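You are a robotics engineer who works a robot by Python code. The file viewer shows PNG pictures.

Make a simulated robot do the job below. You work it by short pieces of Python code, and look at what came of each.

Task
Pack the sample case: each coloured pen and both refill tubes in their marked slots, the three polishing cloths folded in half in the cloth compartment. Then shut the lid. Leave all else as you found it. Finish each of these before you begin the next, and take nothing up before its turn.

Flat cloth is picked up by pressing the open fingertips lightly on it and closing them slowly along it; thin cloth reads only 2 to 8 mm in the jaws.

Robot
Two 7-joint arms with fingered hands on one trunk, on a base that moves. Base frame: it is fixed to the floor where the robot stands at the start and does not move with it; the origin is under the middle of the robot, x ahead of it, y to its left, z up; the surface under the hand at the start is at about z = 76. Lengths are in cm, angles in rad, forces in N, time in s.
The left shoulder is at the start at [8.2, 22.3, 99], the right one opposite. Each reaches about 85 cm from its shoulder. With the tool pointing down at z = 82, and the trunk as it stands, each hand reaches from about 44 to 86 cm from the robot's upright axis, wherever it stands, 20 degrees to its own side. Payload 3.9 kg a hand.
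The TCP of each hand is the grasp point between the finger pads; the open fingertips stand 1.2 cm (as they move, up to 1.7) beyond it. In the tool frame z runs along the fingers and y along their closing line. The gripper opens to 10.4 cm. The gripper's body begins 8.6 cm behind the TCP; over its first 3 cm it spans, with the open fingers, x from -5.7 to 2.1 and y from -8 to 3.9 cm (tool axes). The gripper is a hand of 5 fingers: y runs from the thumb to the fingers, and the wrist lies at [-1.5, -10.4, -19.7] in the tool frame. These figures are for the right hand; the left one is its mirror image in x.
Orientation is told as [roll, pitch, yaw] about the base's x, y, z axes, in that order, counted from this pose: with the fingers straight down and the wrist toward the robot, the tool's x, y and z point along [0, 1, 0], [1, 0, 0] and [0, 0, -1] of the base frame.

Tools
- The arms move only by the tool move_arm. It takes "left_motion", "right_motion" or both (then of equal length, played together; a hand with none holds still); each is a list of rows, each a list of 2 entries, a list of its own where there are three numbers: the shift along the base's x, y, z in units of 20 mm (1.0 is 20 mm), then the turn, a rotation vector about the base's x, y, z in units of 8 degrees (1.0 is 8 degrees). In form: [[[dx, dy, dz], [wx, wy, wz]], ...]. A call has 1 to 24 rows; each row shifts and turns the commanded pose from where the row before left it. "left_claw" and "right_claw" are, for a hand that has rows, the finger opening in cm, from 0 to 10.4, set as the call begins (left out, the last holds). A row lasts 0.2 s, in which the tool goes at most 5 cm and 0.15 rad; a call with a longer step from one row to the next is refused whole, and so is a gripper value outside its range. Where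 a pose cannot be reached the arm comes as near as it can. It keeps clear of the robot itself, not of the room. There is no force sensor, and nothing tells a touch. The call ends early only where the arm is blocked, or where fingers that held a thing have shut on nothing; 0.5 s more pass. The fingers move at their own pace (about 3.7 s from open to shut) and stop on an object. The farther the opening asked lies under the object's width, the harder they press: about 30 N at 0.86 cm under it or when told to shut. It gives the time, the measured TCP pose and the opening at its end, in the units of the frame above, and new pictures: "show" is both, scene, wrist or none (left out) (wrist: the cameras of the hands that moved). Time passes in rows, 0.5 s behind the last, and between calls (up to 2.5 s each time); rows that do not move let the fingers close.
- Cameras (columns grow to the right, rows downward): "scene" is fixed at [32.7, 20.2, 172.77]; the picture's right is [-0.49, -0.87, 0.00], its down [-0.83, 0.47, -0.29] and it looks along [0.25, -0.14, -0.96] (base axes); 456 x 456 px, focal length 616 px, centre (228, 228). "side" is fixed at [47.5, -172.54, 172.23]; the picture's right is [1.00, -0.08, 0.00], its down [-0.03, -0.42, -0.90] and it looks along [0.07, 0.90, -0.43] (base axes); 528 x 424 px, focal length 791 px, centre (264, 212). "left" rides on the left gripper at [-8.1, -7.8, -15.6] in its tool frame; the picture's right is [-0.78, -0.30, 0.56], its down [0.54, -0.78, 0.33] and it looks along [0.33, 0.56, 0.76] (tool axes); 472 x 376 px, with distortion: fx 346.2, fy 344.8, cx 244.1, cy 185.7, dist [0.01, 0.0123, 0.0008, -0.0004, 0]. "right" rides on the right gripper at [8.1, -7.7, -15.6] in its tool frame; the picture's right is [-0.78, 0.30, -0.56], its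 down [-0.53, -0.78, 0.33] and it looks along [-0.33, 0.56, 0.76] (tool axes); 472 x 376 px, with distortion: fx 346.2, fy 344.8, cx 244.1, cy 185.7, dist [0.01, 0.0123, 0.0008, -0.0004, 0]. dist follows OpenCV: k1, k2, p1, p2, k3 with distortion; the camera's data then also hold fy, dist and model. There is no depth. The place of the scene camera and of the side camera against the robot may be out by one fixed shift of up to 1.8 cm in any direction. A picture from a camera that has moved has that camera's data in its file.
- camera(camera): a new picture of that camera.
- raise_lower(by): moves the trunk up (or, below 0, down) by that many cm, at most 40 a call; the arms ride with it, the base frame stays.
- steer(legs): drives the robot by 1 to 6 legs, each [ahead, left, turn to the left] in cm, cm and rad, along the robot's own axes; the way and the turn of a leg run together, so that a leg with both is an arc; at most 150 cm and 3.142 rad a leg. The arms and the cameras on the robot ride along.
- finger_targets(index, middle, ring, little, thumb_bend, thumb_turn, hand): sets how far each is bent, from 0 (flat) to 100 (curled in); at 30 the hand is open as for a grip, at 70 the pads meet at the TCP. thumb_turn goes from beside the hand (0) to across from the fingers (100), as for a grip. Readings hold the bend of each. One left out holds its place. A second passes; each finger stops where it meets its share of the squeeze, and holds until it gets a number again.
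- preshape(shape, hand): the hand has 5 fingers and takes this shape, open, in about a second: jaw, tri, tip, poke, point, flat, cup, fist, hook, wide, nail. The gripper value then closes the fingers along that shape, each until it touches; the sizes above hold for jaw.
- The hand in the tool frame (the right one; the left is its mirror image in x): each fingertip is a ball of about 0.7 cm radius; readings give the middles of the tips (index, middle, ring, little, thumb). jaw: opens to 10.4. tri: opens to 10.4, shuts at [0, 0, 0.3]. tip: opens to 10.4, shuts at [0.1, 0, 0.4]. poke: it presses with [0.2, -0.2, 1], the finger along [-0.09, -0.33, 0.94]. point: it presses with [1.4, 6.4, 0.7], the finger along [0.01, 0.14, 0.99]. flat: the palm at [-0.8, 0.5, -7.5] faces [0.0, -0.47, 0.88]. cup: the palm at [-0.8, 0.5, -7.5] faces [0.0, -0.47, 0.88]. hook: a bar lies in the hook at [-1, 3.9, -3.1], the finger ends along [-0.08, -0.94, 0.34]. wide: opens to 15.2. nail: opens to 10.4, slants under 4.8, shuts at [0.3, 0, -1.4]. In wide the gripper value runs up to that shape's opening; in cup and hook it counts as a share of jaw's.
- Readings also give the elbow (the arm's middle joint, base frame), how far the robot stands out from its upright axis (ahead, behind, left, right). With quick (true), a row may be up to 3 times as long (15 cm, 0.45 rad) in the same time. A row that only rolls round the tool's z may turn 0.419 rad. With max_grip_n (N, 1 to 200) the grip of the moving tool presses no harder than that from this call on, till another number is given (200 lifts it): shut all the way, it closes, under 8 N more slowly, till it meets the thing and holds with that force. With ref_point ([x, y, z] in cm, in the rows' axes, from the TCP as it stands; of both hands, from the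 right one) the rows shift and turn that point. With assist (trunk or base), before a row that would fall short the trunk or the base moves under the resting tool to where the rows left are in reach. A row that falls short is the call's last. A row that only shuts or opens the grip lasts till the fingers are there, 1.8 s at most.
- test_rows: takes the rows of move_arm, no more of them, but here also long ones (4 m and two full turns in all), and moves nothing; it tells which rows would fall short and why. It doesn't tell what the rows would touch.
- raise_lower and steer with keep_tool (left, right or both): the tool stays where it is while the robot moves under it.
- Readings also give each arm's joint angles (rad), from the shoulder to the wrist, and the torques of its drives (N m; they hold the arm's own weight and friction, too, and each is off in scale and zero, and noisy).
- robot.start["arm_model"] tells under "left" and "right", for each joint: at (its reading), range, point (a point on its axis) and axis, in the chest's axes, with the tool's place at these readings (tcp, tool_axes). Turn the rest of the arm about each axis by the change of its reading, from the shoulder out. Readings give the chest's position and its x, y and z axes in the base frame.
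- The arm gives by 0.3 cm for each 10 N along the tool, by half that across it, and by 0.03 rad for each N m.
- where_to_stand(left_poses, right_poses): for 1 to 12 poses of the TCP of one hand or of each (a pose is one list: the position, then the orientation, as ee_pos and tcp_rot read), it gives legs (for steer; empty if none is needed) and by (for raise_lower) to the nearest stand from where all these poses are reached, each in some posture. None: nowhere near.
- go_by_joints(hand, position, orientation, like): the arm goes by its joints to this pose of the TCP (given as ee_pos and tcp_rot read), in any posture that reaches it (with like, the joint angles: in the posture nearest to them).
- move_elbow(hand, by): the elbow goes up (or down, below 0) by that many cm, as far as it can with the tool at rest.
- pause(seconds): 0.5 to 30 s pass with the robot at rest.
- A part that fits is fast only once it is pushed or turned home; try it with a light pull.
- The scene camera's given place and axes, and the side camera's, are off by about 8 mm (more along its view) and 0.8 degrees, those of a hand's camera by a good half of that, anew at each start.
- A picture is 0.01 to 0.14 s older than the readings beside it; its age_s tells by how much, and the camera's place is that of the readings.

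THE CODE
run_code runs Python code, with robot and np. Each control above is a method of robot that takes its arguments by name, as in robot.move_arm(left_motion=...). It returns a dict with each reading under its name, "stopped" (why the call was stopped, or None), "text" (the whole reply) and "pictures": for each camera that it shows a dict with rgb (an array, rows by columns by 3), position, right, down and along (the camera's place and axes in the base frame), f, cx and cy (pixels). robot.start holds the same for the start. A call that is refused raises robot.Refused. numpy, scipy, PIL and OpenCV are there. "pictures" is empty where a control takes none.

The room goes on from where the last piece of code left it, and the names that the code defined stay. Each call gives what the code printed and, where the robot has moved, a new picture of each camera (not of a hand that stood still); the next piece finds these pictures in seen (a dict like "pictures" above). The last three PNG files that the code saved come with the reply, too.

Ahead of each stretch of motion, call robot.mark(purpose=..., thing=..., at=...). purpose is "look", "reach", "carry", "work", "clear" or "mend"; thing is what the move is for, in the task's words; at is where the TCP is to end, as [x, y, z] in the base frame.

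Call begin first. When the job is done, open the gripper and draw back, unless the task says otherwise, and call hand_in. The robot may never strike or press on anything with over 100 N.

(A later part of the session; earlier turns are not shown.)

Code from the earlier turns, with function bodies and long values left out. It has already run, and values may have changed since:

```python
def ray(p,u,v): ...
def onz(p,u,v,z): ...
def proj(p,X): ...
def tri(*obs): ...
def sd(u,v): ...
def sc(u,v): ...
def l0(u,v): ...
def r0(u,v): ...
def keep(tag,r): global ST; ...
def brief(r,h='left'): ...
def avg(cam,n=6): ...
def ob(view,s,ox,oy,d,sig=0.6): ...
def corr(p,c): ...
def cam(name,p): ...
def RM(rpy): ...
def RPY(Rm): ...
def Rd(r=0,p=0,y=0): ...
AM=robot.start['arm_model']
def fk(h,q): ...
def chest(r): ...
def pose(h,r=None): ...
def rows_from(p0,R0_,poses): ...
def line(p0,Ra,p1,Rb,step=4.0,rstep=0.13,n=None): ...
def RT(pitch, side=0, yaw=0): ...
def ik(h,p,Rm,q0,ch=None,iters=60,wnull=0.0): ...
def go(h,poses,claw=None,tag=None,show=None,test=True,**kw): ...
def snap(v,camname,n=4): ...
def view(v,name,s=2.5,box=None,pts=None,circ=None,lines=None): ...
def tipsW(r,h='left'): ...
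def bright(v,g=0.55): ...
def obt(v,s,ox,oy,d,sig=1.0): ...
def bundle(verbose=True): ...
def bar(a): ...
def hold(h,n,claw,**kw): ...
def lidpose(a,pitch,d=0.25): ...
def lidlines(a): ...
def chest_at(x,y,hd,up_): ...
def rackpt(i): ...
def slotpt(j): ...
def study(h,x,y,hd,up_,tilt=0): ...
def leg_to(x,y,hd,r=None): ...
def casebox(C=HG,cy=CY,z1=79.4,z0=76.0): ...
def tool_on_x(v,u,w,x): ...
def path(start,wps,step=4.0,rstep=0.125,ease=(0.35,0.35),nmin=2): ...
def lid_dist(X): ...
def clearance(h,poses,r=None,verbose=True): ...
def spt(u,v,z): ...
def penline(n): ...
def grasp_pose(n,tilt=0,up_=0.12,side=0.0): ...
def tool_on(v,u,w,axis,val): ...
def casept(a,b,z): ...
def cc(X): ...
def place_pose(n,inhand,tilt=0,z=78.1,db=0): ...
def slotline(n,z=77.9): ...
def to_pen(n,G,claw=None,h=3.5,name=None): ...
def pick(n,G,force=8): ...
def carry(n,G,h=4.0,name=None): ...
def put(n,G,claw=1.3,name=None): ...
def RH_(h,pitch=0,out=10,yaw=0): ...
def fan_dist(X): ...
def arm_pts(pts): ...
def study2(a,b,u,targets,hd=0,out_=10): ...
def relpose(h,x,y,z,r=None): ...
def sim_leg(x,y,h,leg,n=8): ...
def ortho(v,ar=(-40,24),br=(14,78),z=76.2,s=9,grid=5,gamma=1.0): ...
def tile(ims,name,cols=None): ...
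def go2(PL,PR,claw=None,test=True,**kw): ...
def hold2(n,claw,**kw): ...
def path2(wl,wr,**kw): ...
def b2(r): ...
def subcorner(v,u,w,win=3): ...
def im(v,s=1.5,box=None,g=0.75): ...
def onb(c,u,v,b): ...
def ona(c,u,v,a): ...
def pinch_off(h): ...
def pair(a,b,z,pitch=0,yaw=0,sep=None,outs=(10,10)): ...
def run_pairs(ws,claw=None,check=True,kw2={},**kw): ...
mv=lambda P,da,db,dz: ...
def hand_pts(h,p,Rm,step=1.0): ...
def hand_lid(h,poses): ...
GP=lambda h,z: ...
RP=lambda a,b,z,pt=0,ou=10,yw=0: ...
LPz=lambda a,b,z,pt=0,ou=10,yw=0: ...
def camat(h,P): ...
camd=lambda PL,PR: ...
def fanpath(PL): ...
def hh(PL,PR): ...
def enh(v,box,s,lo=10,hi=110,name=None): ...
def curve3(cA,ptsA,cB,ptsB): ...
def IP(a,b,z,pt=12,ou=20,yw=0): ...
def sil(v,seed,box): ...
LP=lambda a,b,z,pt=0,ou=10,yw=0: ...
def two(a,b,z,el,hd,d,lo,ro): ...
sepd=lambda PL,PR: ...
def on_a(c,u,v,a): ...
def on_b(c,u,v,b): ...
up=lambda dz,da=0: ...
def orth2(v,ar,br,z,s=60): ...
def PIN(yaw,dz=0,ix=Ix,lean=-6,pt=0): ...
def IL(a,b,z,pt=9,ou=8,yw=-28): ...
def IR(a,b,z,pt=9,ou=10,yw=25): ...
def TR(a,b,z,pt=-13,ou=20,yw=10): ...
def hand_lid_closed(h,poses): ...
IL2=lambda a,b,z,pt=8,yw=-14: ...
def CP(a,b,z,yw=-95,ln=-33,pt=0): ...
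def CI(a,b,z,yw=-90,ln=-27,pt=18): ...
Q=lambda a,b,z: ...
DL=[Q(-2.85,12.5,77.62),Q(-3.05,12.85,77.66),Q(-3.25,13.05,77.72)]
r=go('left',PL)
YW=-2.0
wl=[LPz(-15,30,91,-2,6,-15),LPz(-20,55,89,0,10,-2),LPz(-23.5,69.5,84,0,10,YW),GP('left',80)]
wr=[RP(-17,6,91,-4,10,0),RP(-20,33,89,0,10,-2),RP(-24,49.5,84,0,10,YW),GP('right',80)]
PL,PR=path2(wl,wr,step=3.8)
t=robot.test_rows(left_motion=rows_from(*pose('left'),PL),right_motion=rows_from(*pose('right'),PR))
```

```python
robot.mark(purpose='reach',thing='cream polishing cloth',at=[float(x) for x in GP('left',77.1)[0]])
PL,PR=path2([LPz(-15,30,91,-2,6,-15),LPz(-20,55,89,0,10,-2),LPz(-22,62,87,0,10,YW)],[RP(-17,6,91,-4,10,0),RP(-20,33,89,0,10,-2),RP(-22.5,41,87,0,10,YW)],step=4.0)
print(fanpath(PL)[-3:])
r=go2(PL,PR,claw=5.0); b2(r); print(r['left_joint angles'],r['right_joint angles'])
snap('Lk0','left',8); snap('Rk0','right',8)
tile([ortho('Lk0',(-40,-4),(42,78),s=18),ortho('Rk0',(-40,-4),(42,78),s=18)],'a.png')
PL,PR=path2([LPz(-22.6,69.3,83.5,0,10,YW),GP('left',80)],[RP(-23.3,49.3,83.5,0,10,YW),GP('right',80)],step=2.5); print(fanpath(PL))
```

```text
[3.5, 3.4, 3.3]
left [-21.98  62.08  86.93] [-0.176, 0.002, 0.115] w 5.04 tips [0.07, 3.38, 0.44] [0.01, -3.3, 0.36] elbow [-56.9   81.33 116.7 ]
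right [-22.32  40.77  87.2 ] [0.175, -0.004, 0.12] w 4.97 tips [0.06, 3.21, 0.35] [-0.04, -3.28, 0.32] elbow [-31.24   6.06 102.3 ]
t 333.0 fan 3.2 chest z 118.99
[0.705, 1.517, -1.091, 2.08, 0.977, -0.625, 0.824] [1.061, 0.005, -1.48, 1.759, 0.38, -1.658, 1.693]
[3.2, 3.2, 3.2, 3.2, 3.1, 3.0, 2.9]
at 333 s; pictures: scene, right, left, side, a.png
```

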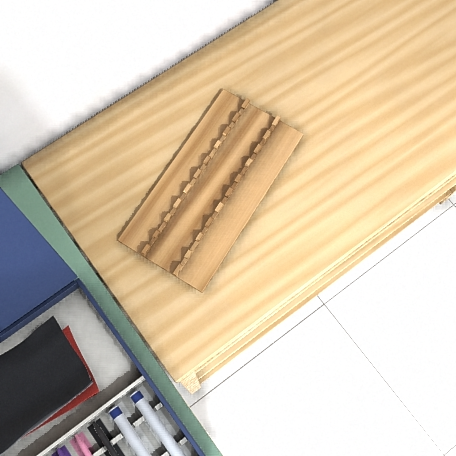

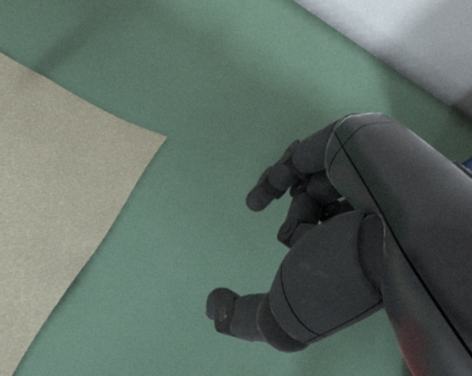

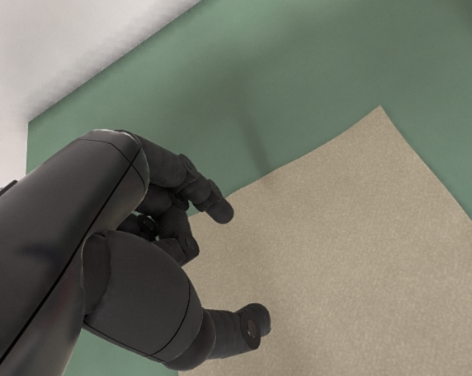

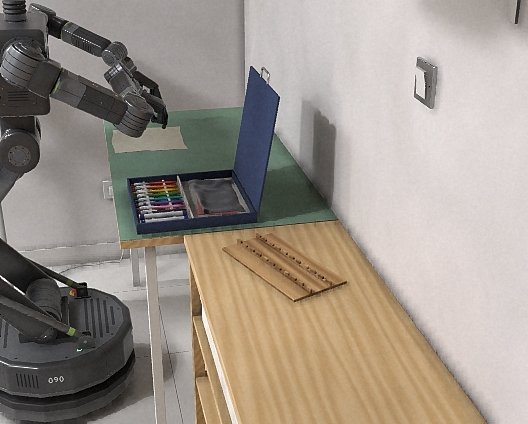

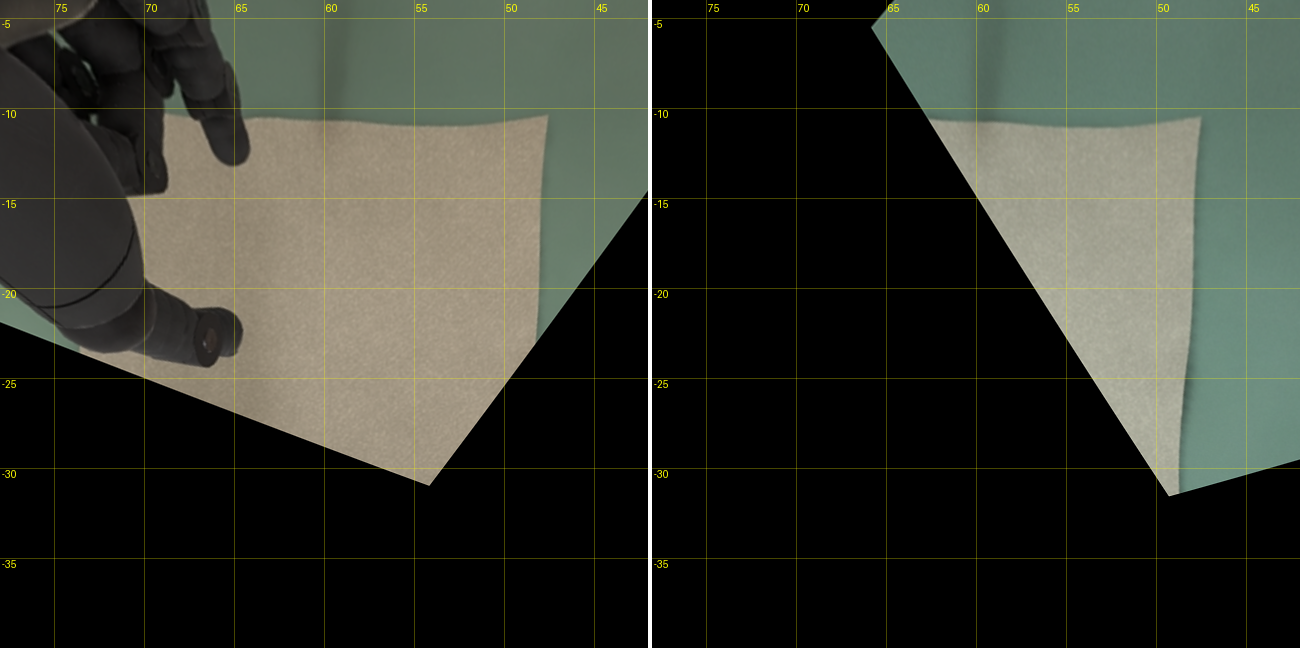

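```python
PINCH=dict(left=(-22.3,70.7),right=(-23.0,51.0)); YW=-2.0
PL,PR=path2([LPz(-22.4,69.3,83.5,0,10,YW),GP('left',79.5),GP('left',78.2)],[RP(-23.0,49.5,83.5,0,10,YW),GP('right',79.5),GP('right',78.2)],step=2.4,ease=(0.35,0.35))
PL+=[GP('left',z) for z in (77.55,77.15,76.94)]; PR+=[GP('right',z) for z in (77.55,77.15,76.9)]
print(len(PL),fanpath(PL),min(hh(PL,PR)))
r=go2(PL,PR); b2(r)
for h in ('left','right'): print(h,np.round([cc(x) for x in tipsW(r,h)[[0,4]]],2).tolist())
snap('Lk1','left',8); snap('Rk1','right',8)
```

```text
11 [3.2, 3.2, 3.2, 3.2, 3.1, 2.9, 2.8, 2.7, 2.6, 2.6, 2.6] 3.6
left [-22.32  70.69  77.23] [-0.171, -0.003, 0.124] w 5.04 tips [0.07, 3.38, 0.44] [0.01, -3.3, 0.36] elbow [-56.34  81.04 114.5 ]
right [-22.99  51.    77.12] [0.178, 0.0, 0.12] w 4.97 tips [0.06, 3.21, 0.35] [-0.04, -3.28, 0.32] elbow [-35.53  16.14  99.9 ]
t 335.5 fan 2.4 chest z 118.97
left [[-18.94, 70.58, 76.79], [-25.62, 70.75, 76.86]]
right [[-19.77, 51.01, 76.79], [-26.26, 51.13, 76.8]]
at 336 s; pictures: scene, right, left, side
```

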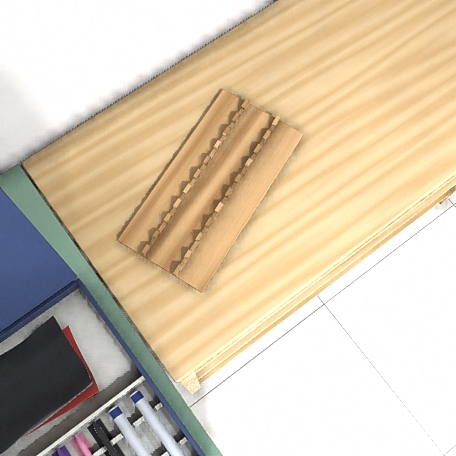

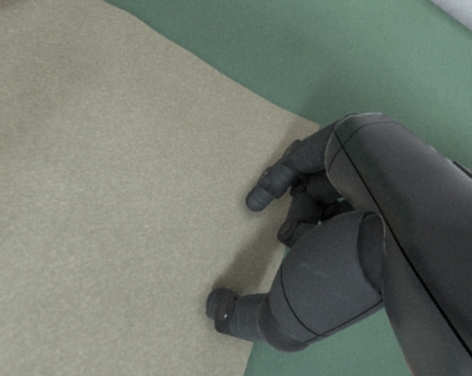

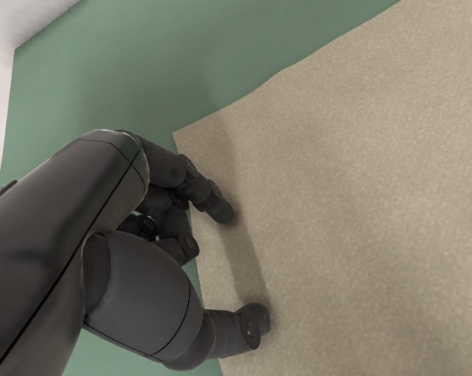

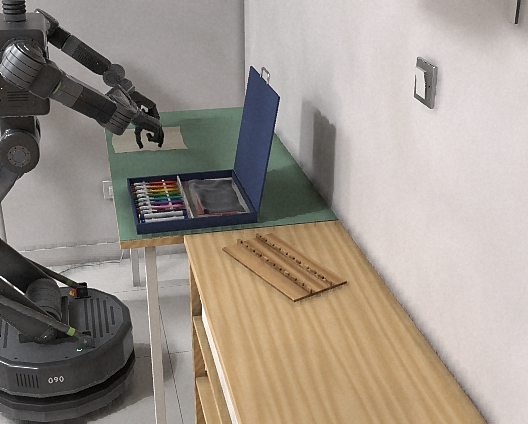

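```python
robot.mark(purpose='work',thing='cream polishing cloth',at=ST['left_ee_pos'])
r=hold2(1,0,max_grip_n=7); b2(r)
snap('Lk2','left',8); snap('Rk2','right',8)
tile([im('Lk2',1.7,None,0.8),im('Rk2',1.7,None,0.8)],'a.png')
tile([ortho('Lk2',(-36,-6),(44,76),s=18),ortho('Rk2',(-36,-6),(44,76),s=18)],'b.png')
```

```text
left [-22.49  70.69  77.15] [-0.171, 0.002, 0.124] w 1.23 tips [-0.27, 0.02, 0.09] [-0.09, -2.04, 0.19] elbow [-56.44  81.06 114.6 ]
right [-22.94  50.96  77.04] [0.176, 0.0, 0.12] w 2.87 tips [0.1, 2.19, 0.3] [0.09, -0.9, 0.11] elbow [-35.53  16.14  99.9 ]
t 338.4 fan 2.5 chest z 118.96
at 339 s; pictures: scene, right, left, side, a.png, b.png
```

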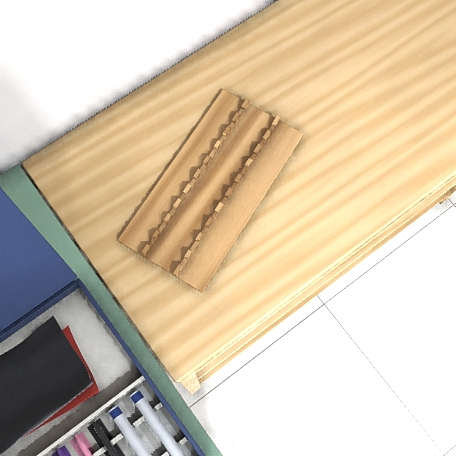

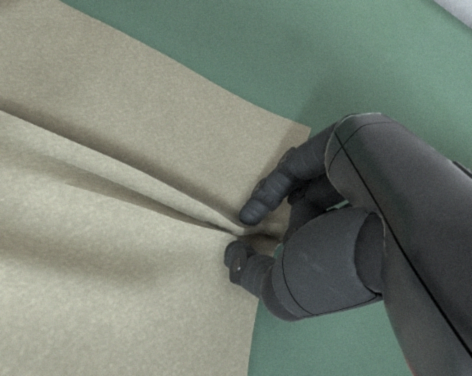

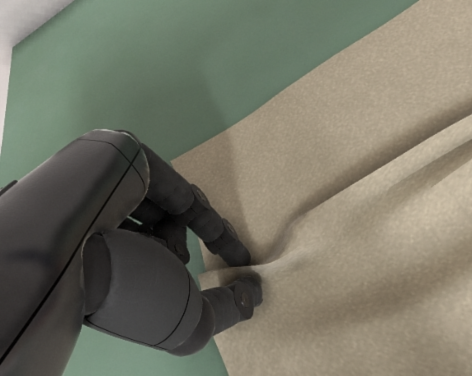

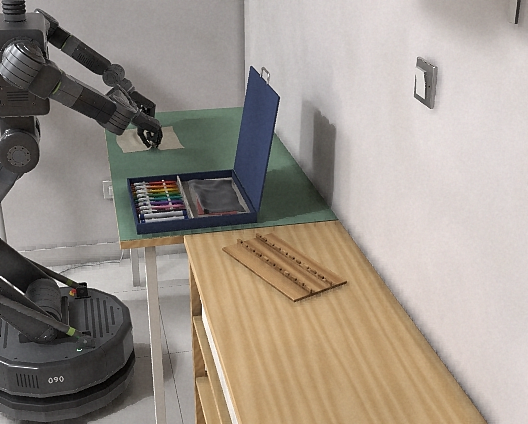

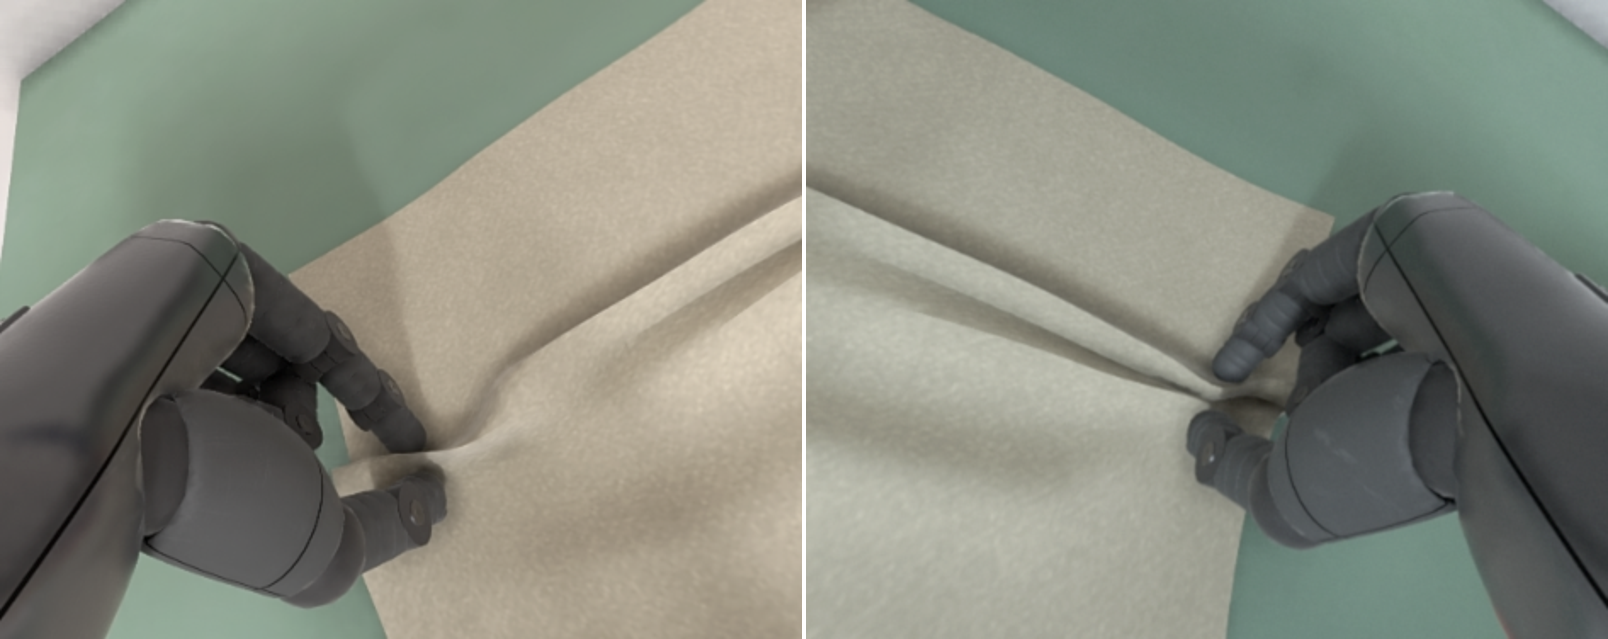

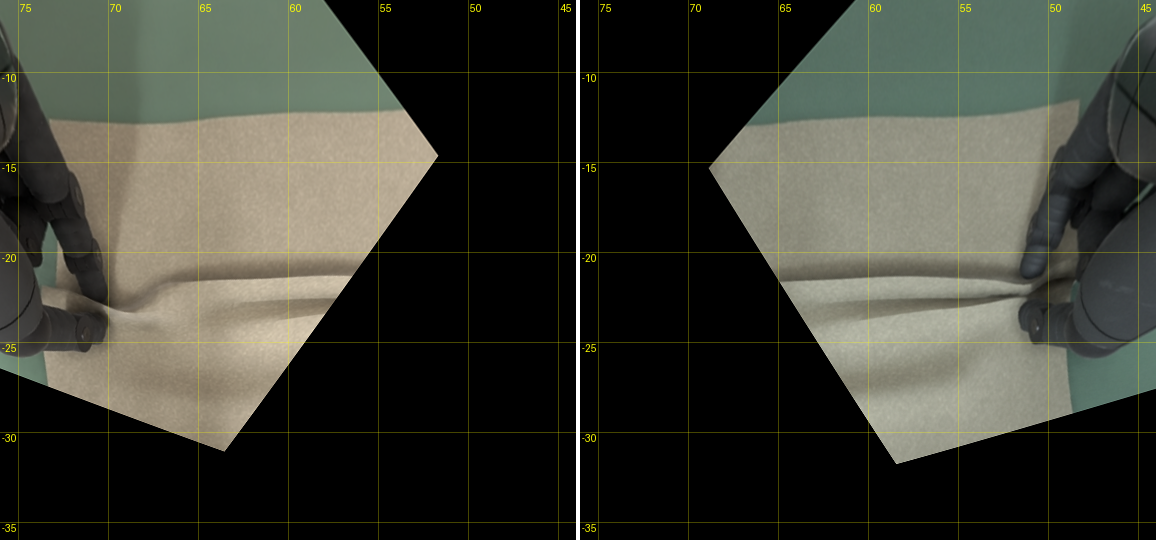

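```python
rows=[[[0,0,0.04],[0,0,0]]]+[[[0,0,0],[0,0,0]]]*4
r=keep('m',robot.move_arm(left_motion=rows,right_motion=rows,left_claw=0,right_claw=0,max_grip_n=15)); b2(r); print(r['stopped'])
snap('Lk3','left',8); snap('Rk3','right',8)
tile([im('Lk3',3,(150,160,400,376),0.8),im('Rk3',3,(80,140,330,356),0.8)],'a.png')
tile([ortho('Lk3',(-36,-6),(44,76),s=18),ortho('Rk3',(-36,-6),(44,76),s=18)],'b.png')
```

```text
left [-22.49  70.67  77.22] [-0.171, 0.0, 0.124] w 0.14 tips [-0.23, -0.19, 0.14] [-0.07, -1.6, 0.26] elbow [-56.44  81.06 114.6 ]
right [-22.99  51.05  77.11] [0.176, 0.002, 0.12] w 1.57 tips [0.16, 1.53, 0.19] [0.21, 0.02, -0.02] elbow [-35.63  16.16  99.9 ]
t 340.5 fan 2.4 chest z 118.96
None
at 341 s; pictures: scene, right, left, side, a.png, b.png
```

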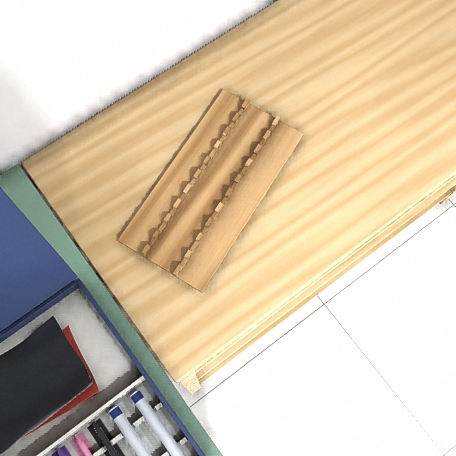

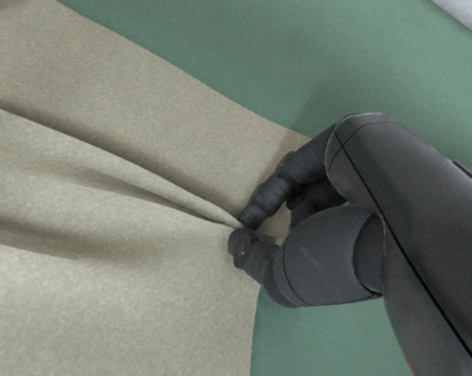

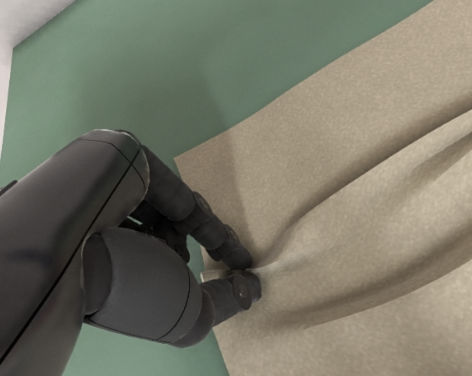

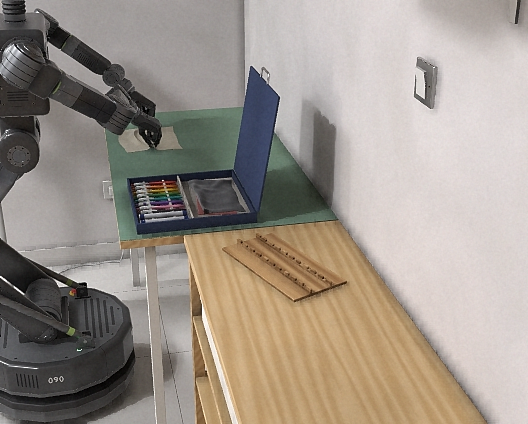

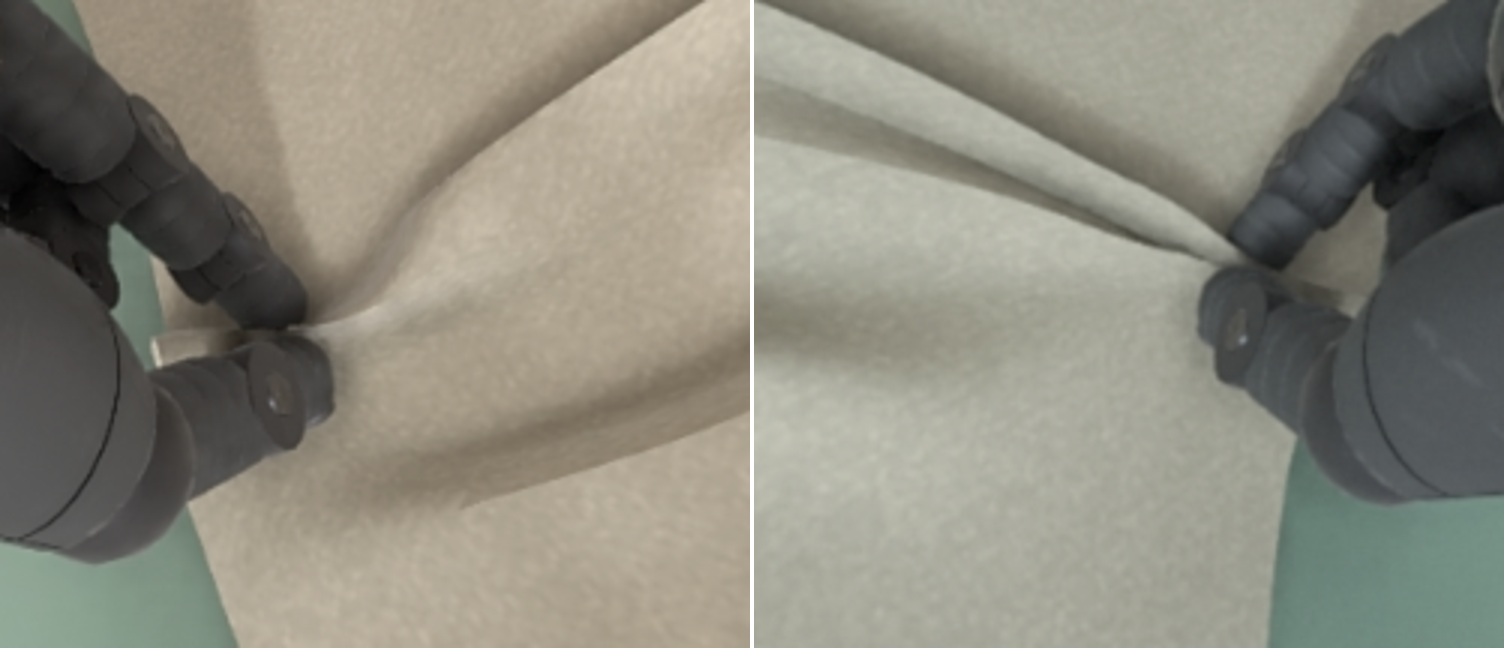

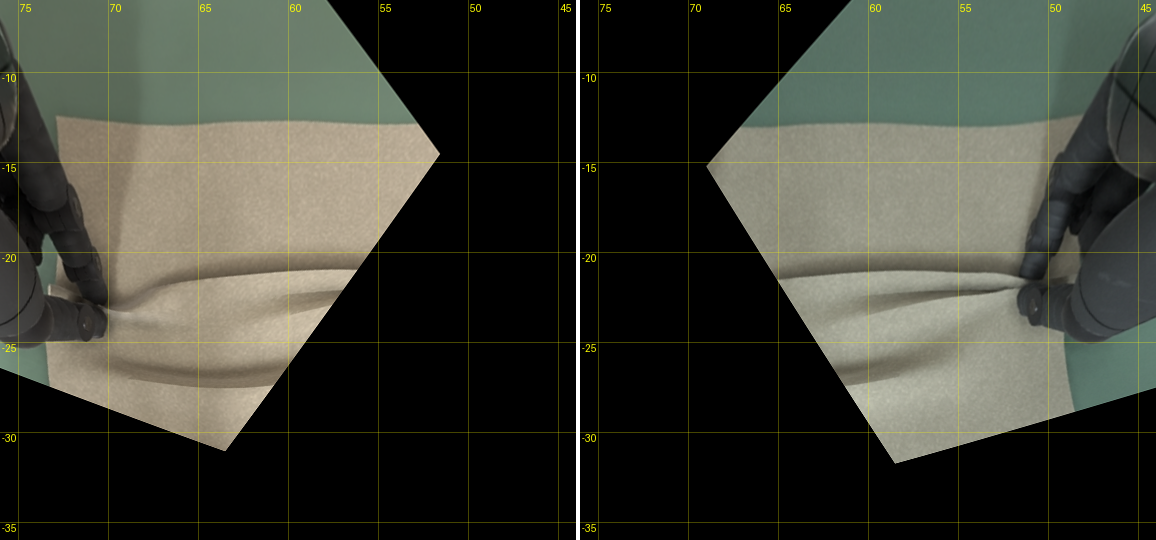

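```python
OFF={h:pinch_off(h) for h in ('left','right')}
pp={h:cc(pose(h)[0]+pose(h)[1]@OFF[h]) for h in OFF}; print(pp)
SEP0=float(np.linalg.norm((pp['left']-pp['right'])[:2])); mid=(pp['left']+pp['right'])/2; print(SEP0,mid)
wl=[mv(pose('left'),0.05,-0.15,0.7),mv(pose('left'),0.3,-0.45,2.2),mv(pose('left'),0.6,-0.8,5)]
wr=[mv(pose('right'),-0.05,0.1,0.7),mv(pose('right'),-0.2,0.1,2.2),mv(pose('right'),-0.4,-0.2,5.1)]
PL,PR=path2(wl,wr,step=0.9,ease=(0.3,0.6))
r=go2(PL,PR,claw=0,max_grip_n=15); b2(r)
snap('Lk4','left',8); snap('Rk4','right',8)
tile([im('Lk4',1.7,None,0.8),im('Rk4',1.7,None,0.8)],'a.png')
```

```text
{'left': array([-23.39,  70.52,  77.05]), 'right': array([-22.21,  51.22,  77.06])}
19.331489991365544 [-22.8   60.87  77.05]
left [-21.71  69.92  82.05] [-0.171, -0.003, 0.124] w 0.1 tips [-0.28, -0.12, 0.25] [-0.07, -1.51, 0.27] elbow [-57.4   81.41 116.7 ]
right [-23.39  50.76  82.13] [0.176, 0.005, 0.119] w 1.15 tips [0.04, 1.49, 0.22] [0.09, -0.01, 0.06] elbow [-34.41  15.56 101.1 ]
t 342.3 fan 2.9 chest z 118.96
at 342 s; pictures: scene, right, left, side, a.png
```

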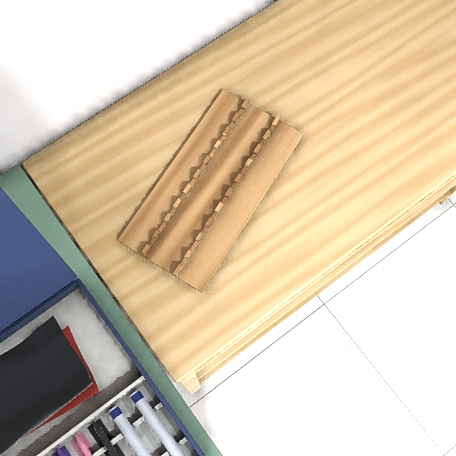

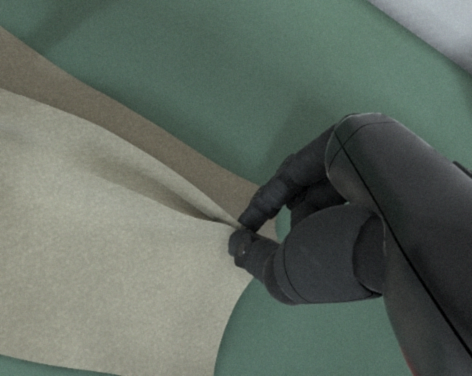

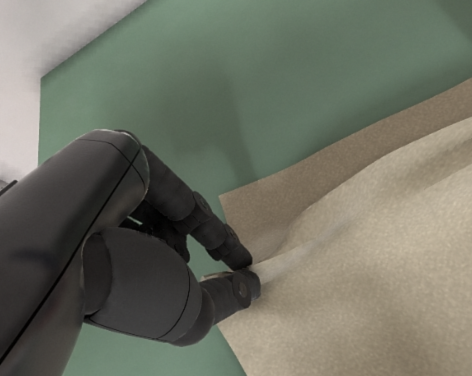

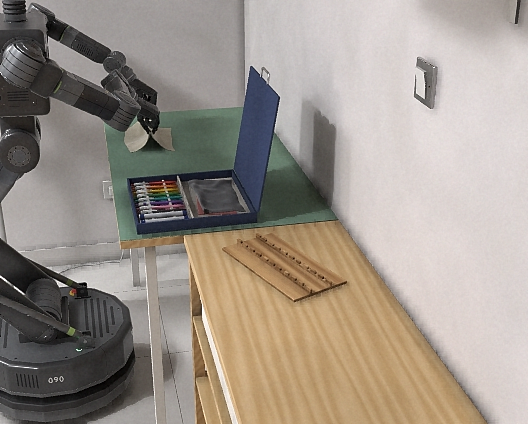

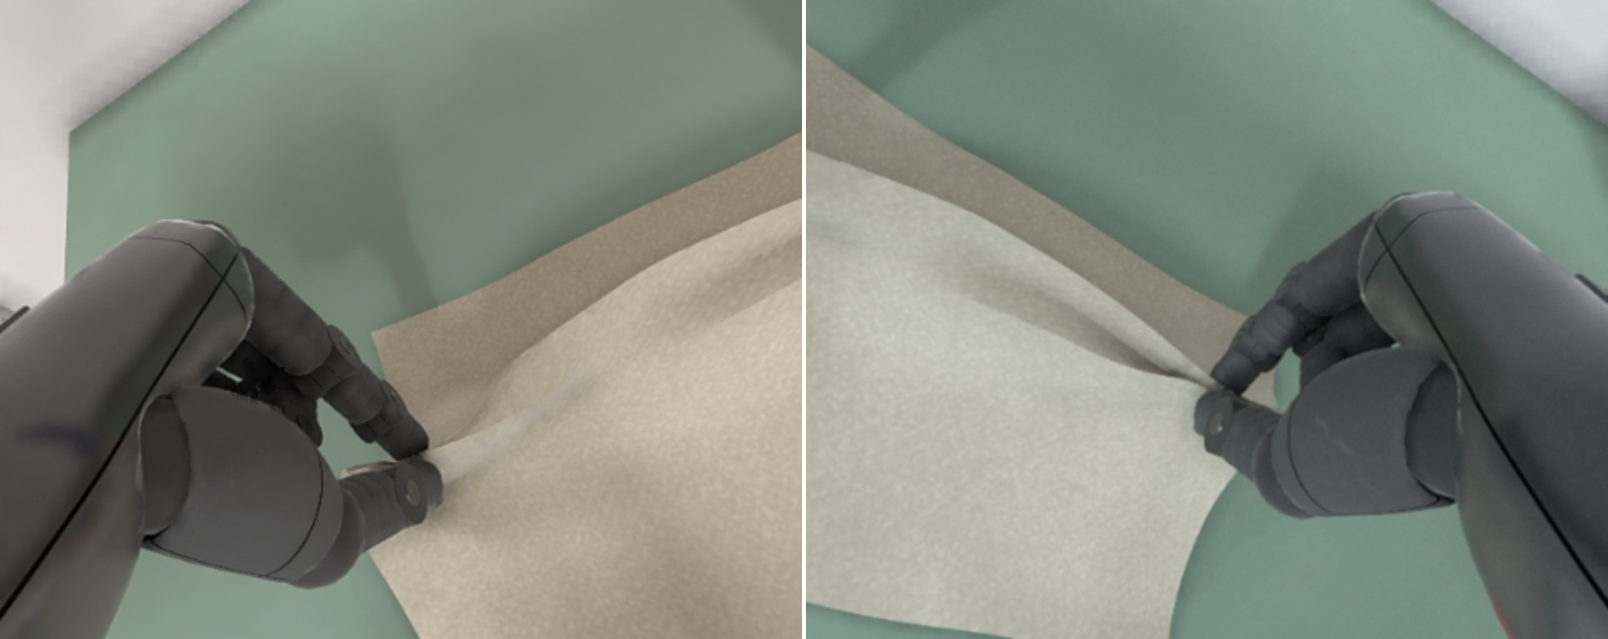

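```python
OFF={h:pinch_off(h) for h in ('left','right')}
pp={h:cc(pose(h)[0]+pose(h)[1]@OFF[h]) for h in OFF}; SEP=float(np.linalg.norm((pp['left']-pp['right'])[:2])); mid=(pp['left']+pp['right'])/2; print(pp,SEP)
ws=[pair(-22.3,59.5,87,0,-1),pair(-21.5,56,92.5,-2,-0.5),pair(-19,45,94.3,-4,0),pair(-16,32,94.6,-6,0)]
PL,PR=path2([w[0] for w in ws],[w[1] for w in ws],step=2.2,ease=(0.4,0.35))
print(len(PL),fanpath(PL),sepd(PL,PR),min(hh(PL,PR)))
robot.mark(purpose='carry',thing='cream polishing cloth',at=[float(x) for x in casept(-13,9.5,79.5)])
r=go2(PL,PR); b2(r)
```

```text
{'left': array([-22.53,  69.73,  81.82]), 'right': array([-22.65,  50.82,  82.  ])} 18.90928605777341
18 [3.0, 3.1, 3.2, 3.3, 3.4, 3.4, 3.4, 3.5, 3.6, 3.8, 4.1, 4.5, 5.0, 5.5, 6.2, 6.8, 7.4, 7.8] [18.9, 18.9, 19.0, 19.0, 19.0, 19.0, 19.0, 19.0, 19.0, 19.0, 19.0, 19.0, 18.9, 18.9, 18.9, 18.9, 18.9, 18.9] 3.1
left [-15.15  41.57  94.92] [-0.173, -0.098, 0.152] w 0.1 tips [-0.28, -0.12, 0.25] [-0.07, -1.51, 0.27] elbow [-41.04  72.77 106.6 ]
right [-16.71  22.43  94.52] [0.173, -0.1, 0.152] w 1.08 tips [0.03, 1.46, 0.28] [0.25, -0.03, 0.13] elbow [-32.32 -12.5  110.8 ]
t 346.4 fan 8.1 chest z 118.91
at 346 s; pictures: scene, right, left, side
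```

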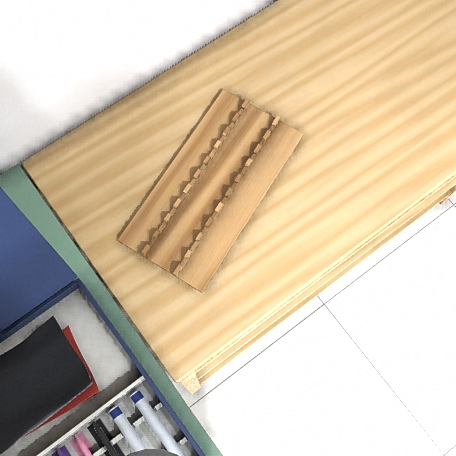

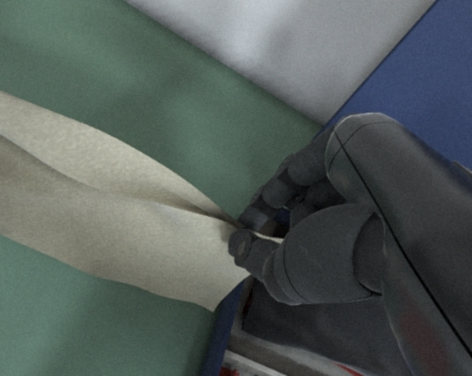

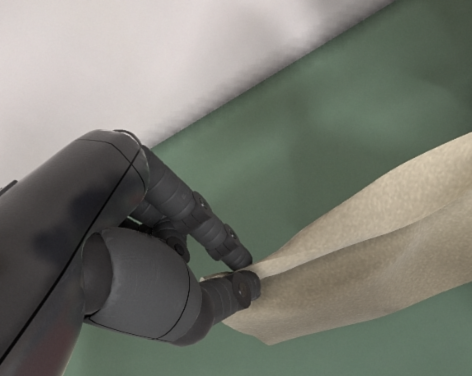

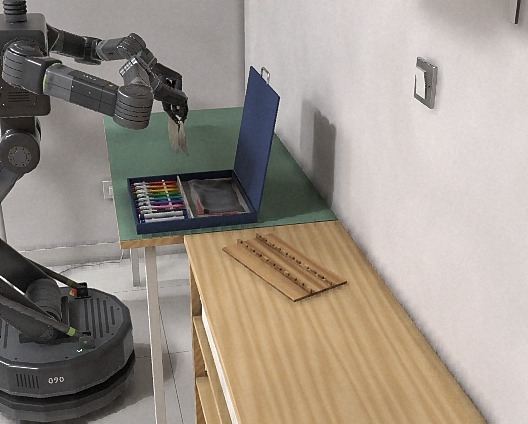

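```python
snap('Lk5','left',8); snap('Rk5','right',8); snap('Sk5','side',24); snap('Dk5','scene',8)
tile([im('Lk5',1.7,None,0.8),im('Rk5',1.7,None,0.8)],'a.png')
enh('Sk5',(150,95,265,230),8,20,220,'c.png')
```

```text
at 348 s; pictures: a.png, c.png
```

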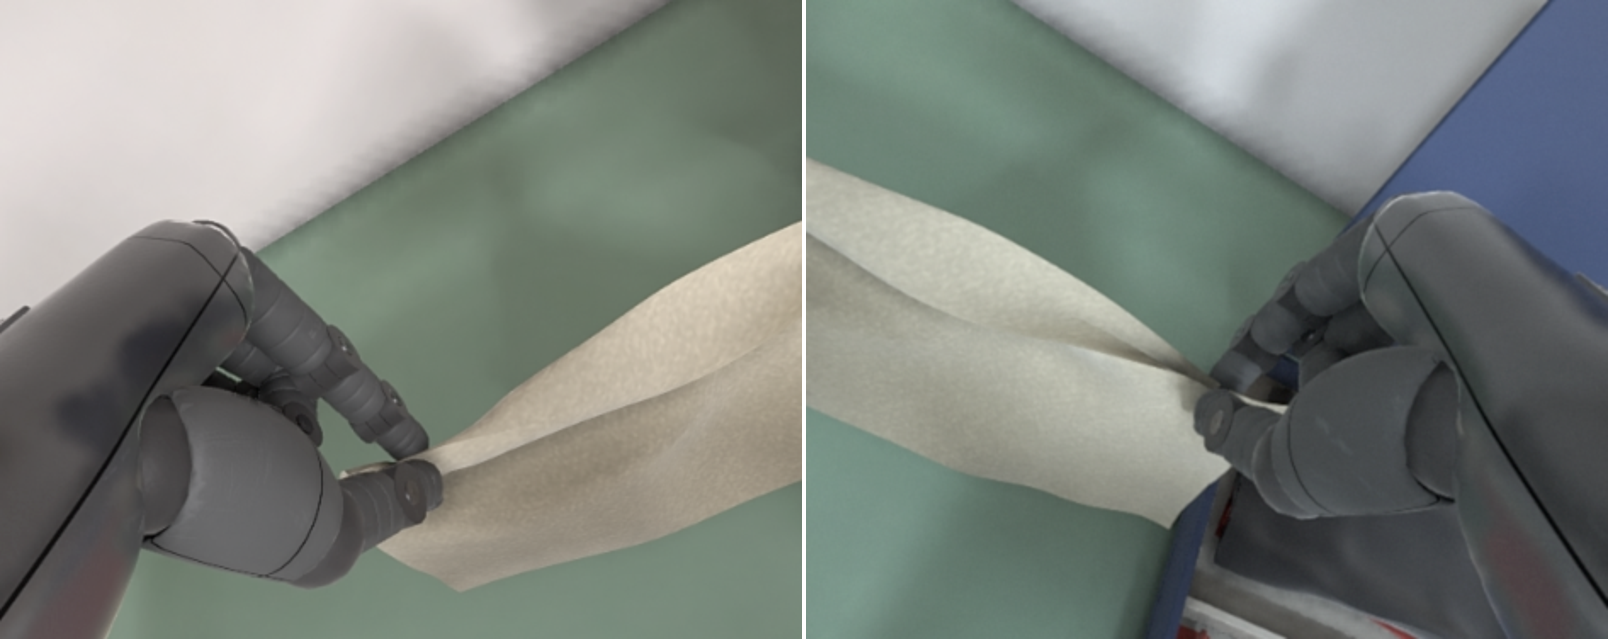

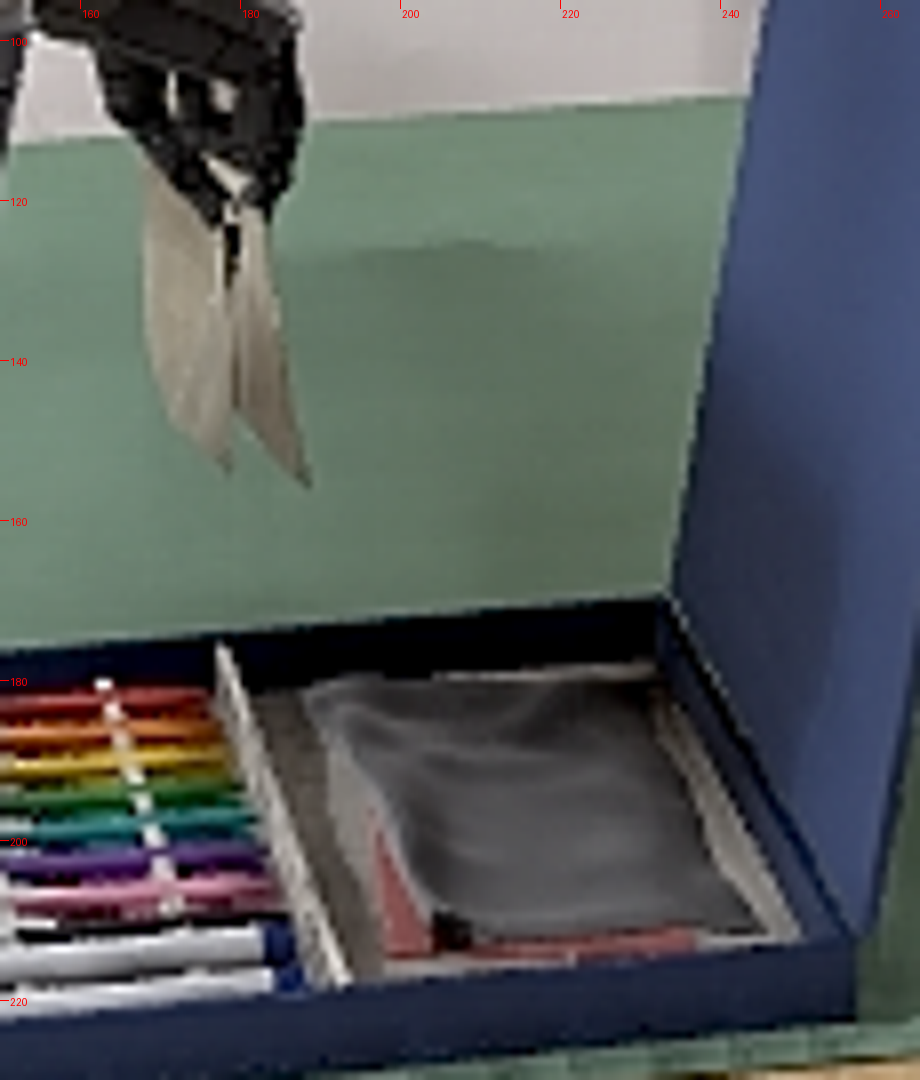

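```python
OFF={h:pinch_off(h) for h in ('left','right')}; SEP=19.25; O2=(10,10)
ws=[pair(-13.5,20,94.7,-8,0,19.05),pair(-8.5,3.5,94.2,-12,0),pair(-5.2,0.1,92.4,-14,0),pair(-4.8,0,90.7,-15,0)]
PL,PR=path2([w[0] for w in ws],[w[1] for w in ws],step=2.4,ease=(0.35,0.25))
print(len(PL),min(hh(PL,PR)),hand_lid('left',PL).min(),hand_lid('right',PR).min(),sepd(PL,PR)); clearance('left',PL); clearance('right',PR)
r=go2(PL,PR); b2(r)
snap('Lk6','left',8); snap('Rk6','right',8); snap('Sk6','side',16)
tile([im('Lk6',1.7,None,0.8),im('Rk6',1.7,None,0.8)],'a.png')
enh('Sk6',(180,130,270,230),10,20,200,'c.png')
```

```text
17 3.1 2.2 3.6 [18.8, 18.8, 18.9, 18.9, 18.9, 19.0, 19.0, 19.0, 19.0, 19.1, 19.1, 19.2, 19.2, 19.2, 19.2, 19.2, 19.2]
rows 17 min arm-lid 2.6 at 16 tcp-lid 5.8 lowest arm z 98.3 ik err 0.02
rows 17 min arm-lid 3.9 at 16 tcp-lid 7.1 lowest arm z 101.0 ik err 0.0
left [-4.14  9.93 91.12] [-0.175, -0.265, 0.159] w 0.1 tips [-0.28, -0.12, 0.25] [-0.07, -1.51, 0.27] elbow [-28.98  43.76 108.3 ]
right [-5.49 -9.78 90.74] [0.173, -0.267, 0.161] w 1.08 tips [0.03, 1.46, 0.28] [0.25, -0.03, 0.13] elbow [-47.63 -26.2  114.5 ]
t 355.2 fan 13.5 chest z 118.94
at 356 s; pictures: scene, right, left, side, a.png, c.png
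```

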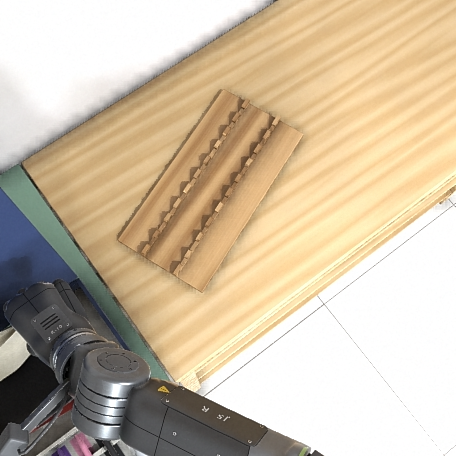

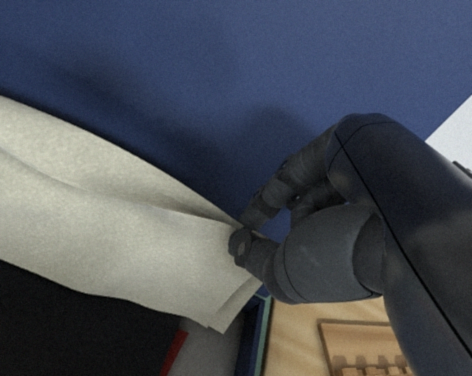

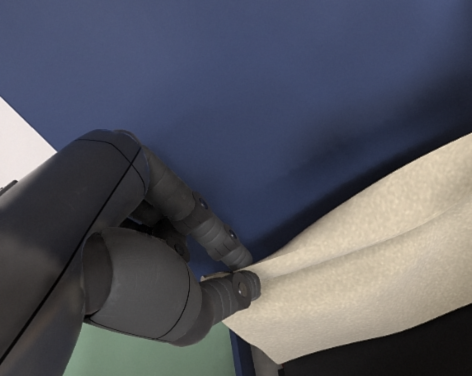

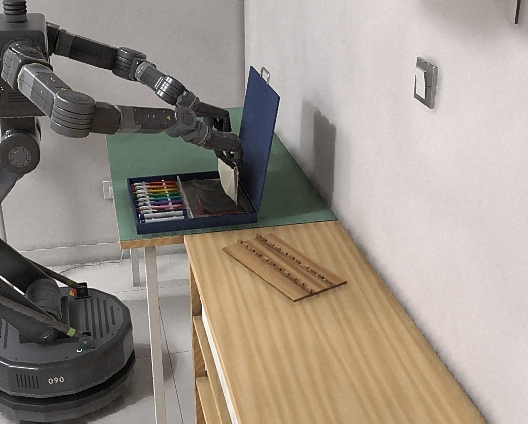

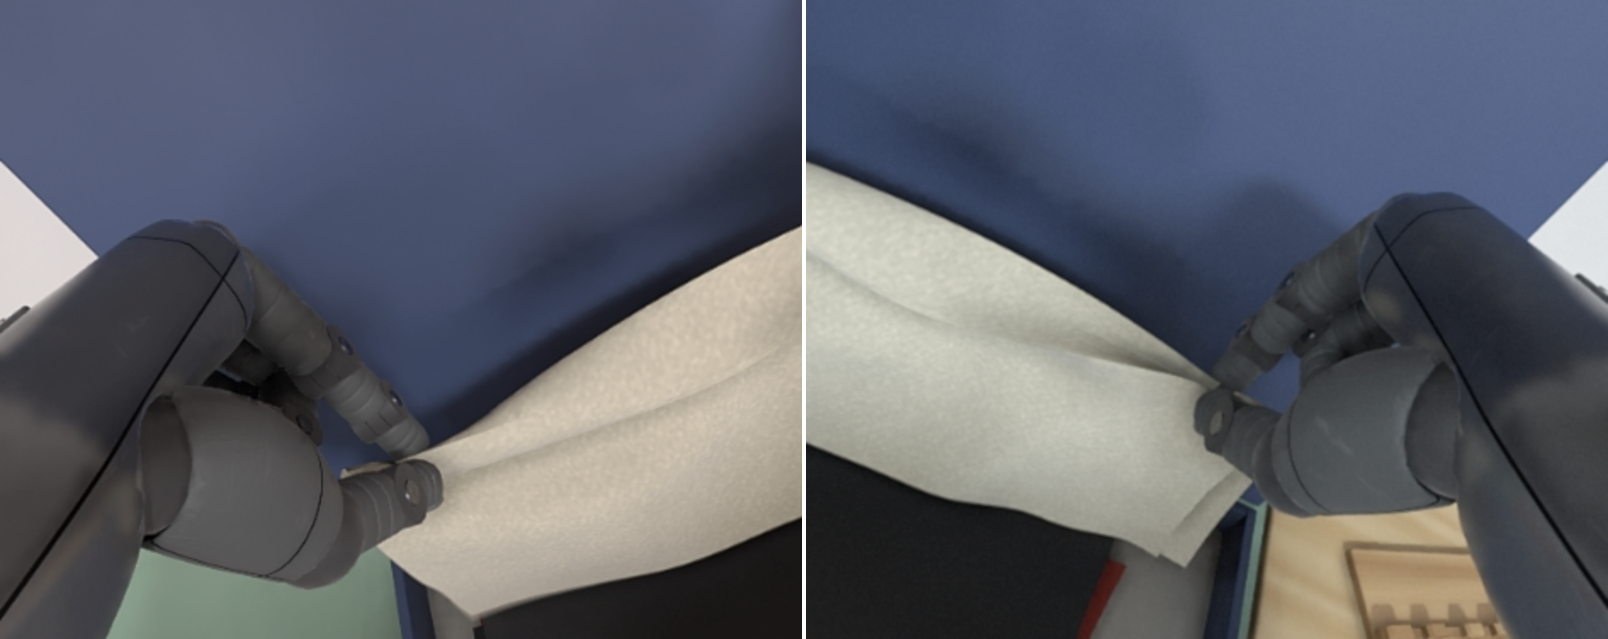

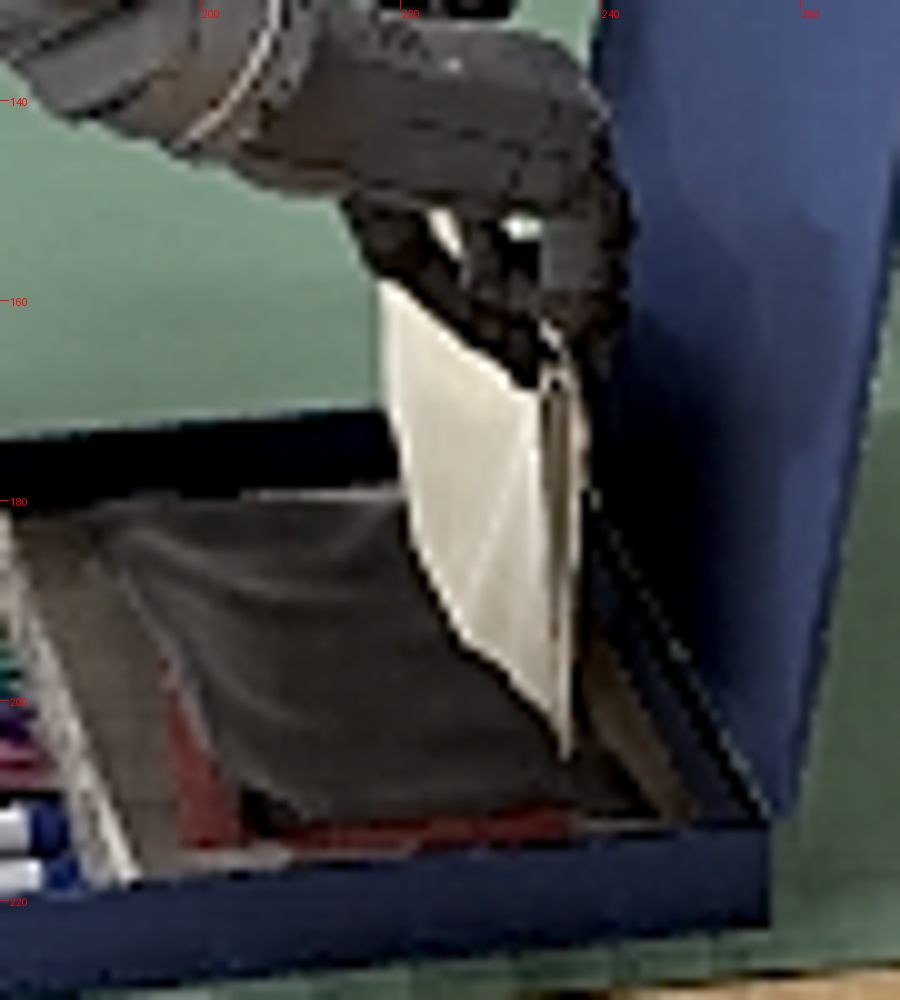

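```python
ws=[pair(a,0,z,pt) for a,z,pt in ((-3.9,90.0,-17),(-4.0,88.6,-18),(-5.0,86.7,-19),(-7.2,84.3,-20),(-10.6,81.8,-20),(-14.2,79.9,-20))]
PL,PR=path2([w[0] for w in ws],[w[1] for w in ws],step=1.2)
print(len(PL),min(hh(PL,PR)),hand_lid_closed('left',PL).min(),hand_lid('right',PR).min())
assert hand_lid_closed('left',PL).min()>0.7
robot.mark(purpose='carry',thing='cream polishing cloth',at=[float(x) for x in PL[-1][0]])
r=go2(PL,PR); b2(r)
snap('Rk7','right',8); snap('Lk7','left',8); snap('Sk7','side',16)
tile([im('Lk7',1.7,None,0.8),im('Rk7',1.7,None,0.8)],'a.png')
tile([ortho('Lk7',(-22,3),(-19,19),78.1,s=18,gamma=0.8),ortho('Rk7',(-22,3),(-19,19),78.1,s=18,gamma=0.8)],'b.png')
enh('Sk7',(170,150,270,230),10,10,200,'c.png')
```

```text
15 3.6 2.1 2.6
left [-13.54   9.85  80.39] [-0.175, -0.351, 0.15] w 0.1 tips [-0.28, -0.12, 0.25] [-0.07, -1.51, 0.27] elbow [-33.48  44.77  99.6 ]
right [-15.07  -9.74  79.86] [0.18, -0.347, 0.154] w 1.08 tips [0.03, 1.46, 0.28] [0.25, -0.03, 0.13] elbow [-54.52 -26.94 109.7 ]
t 359.4 fan 13.5 chest z 119.04
at 359 s; pictures: scene, right, left, side, a.png, b.png, c.png
```

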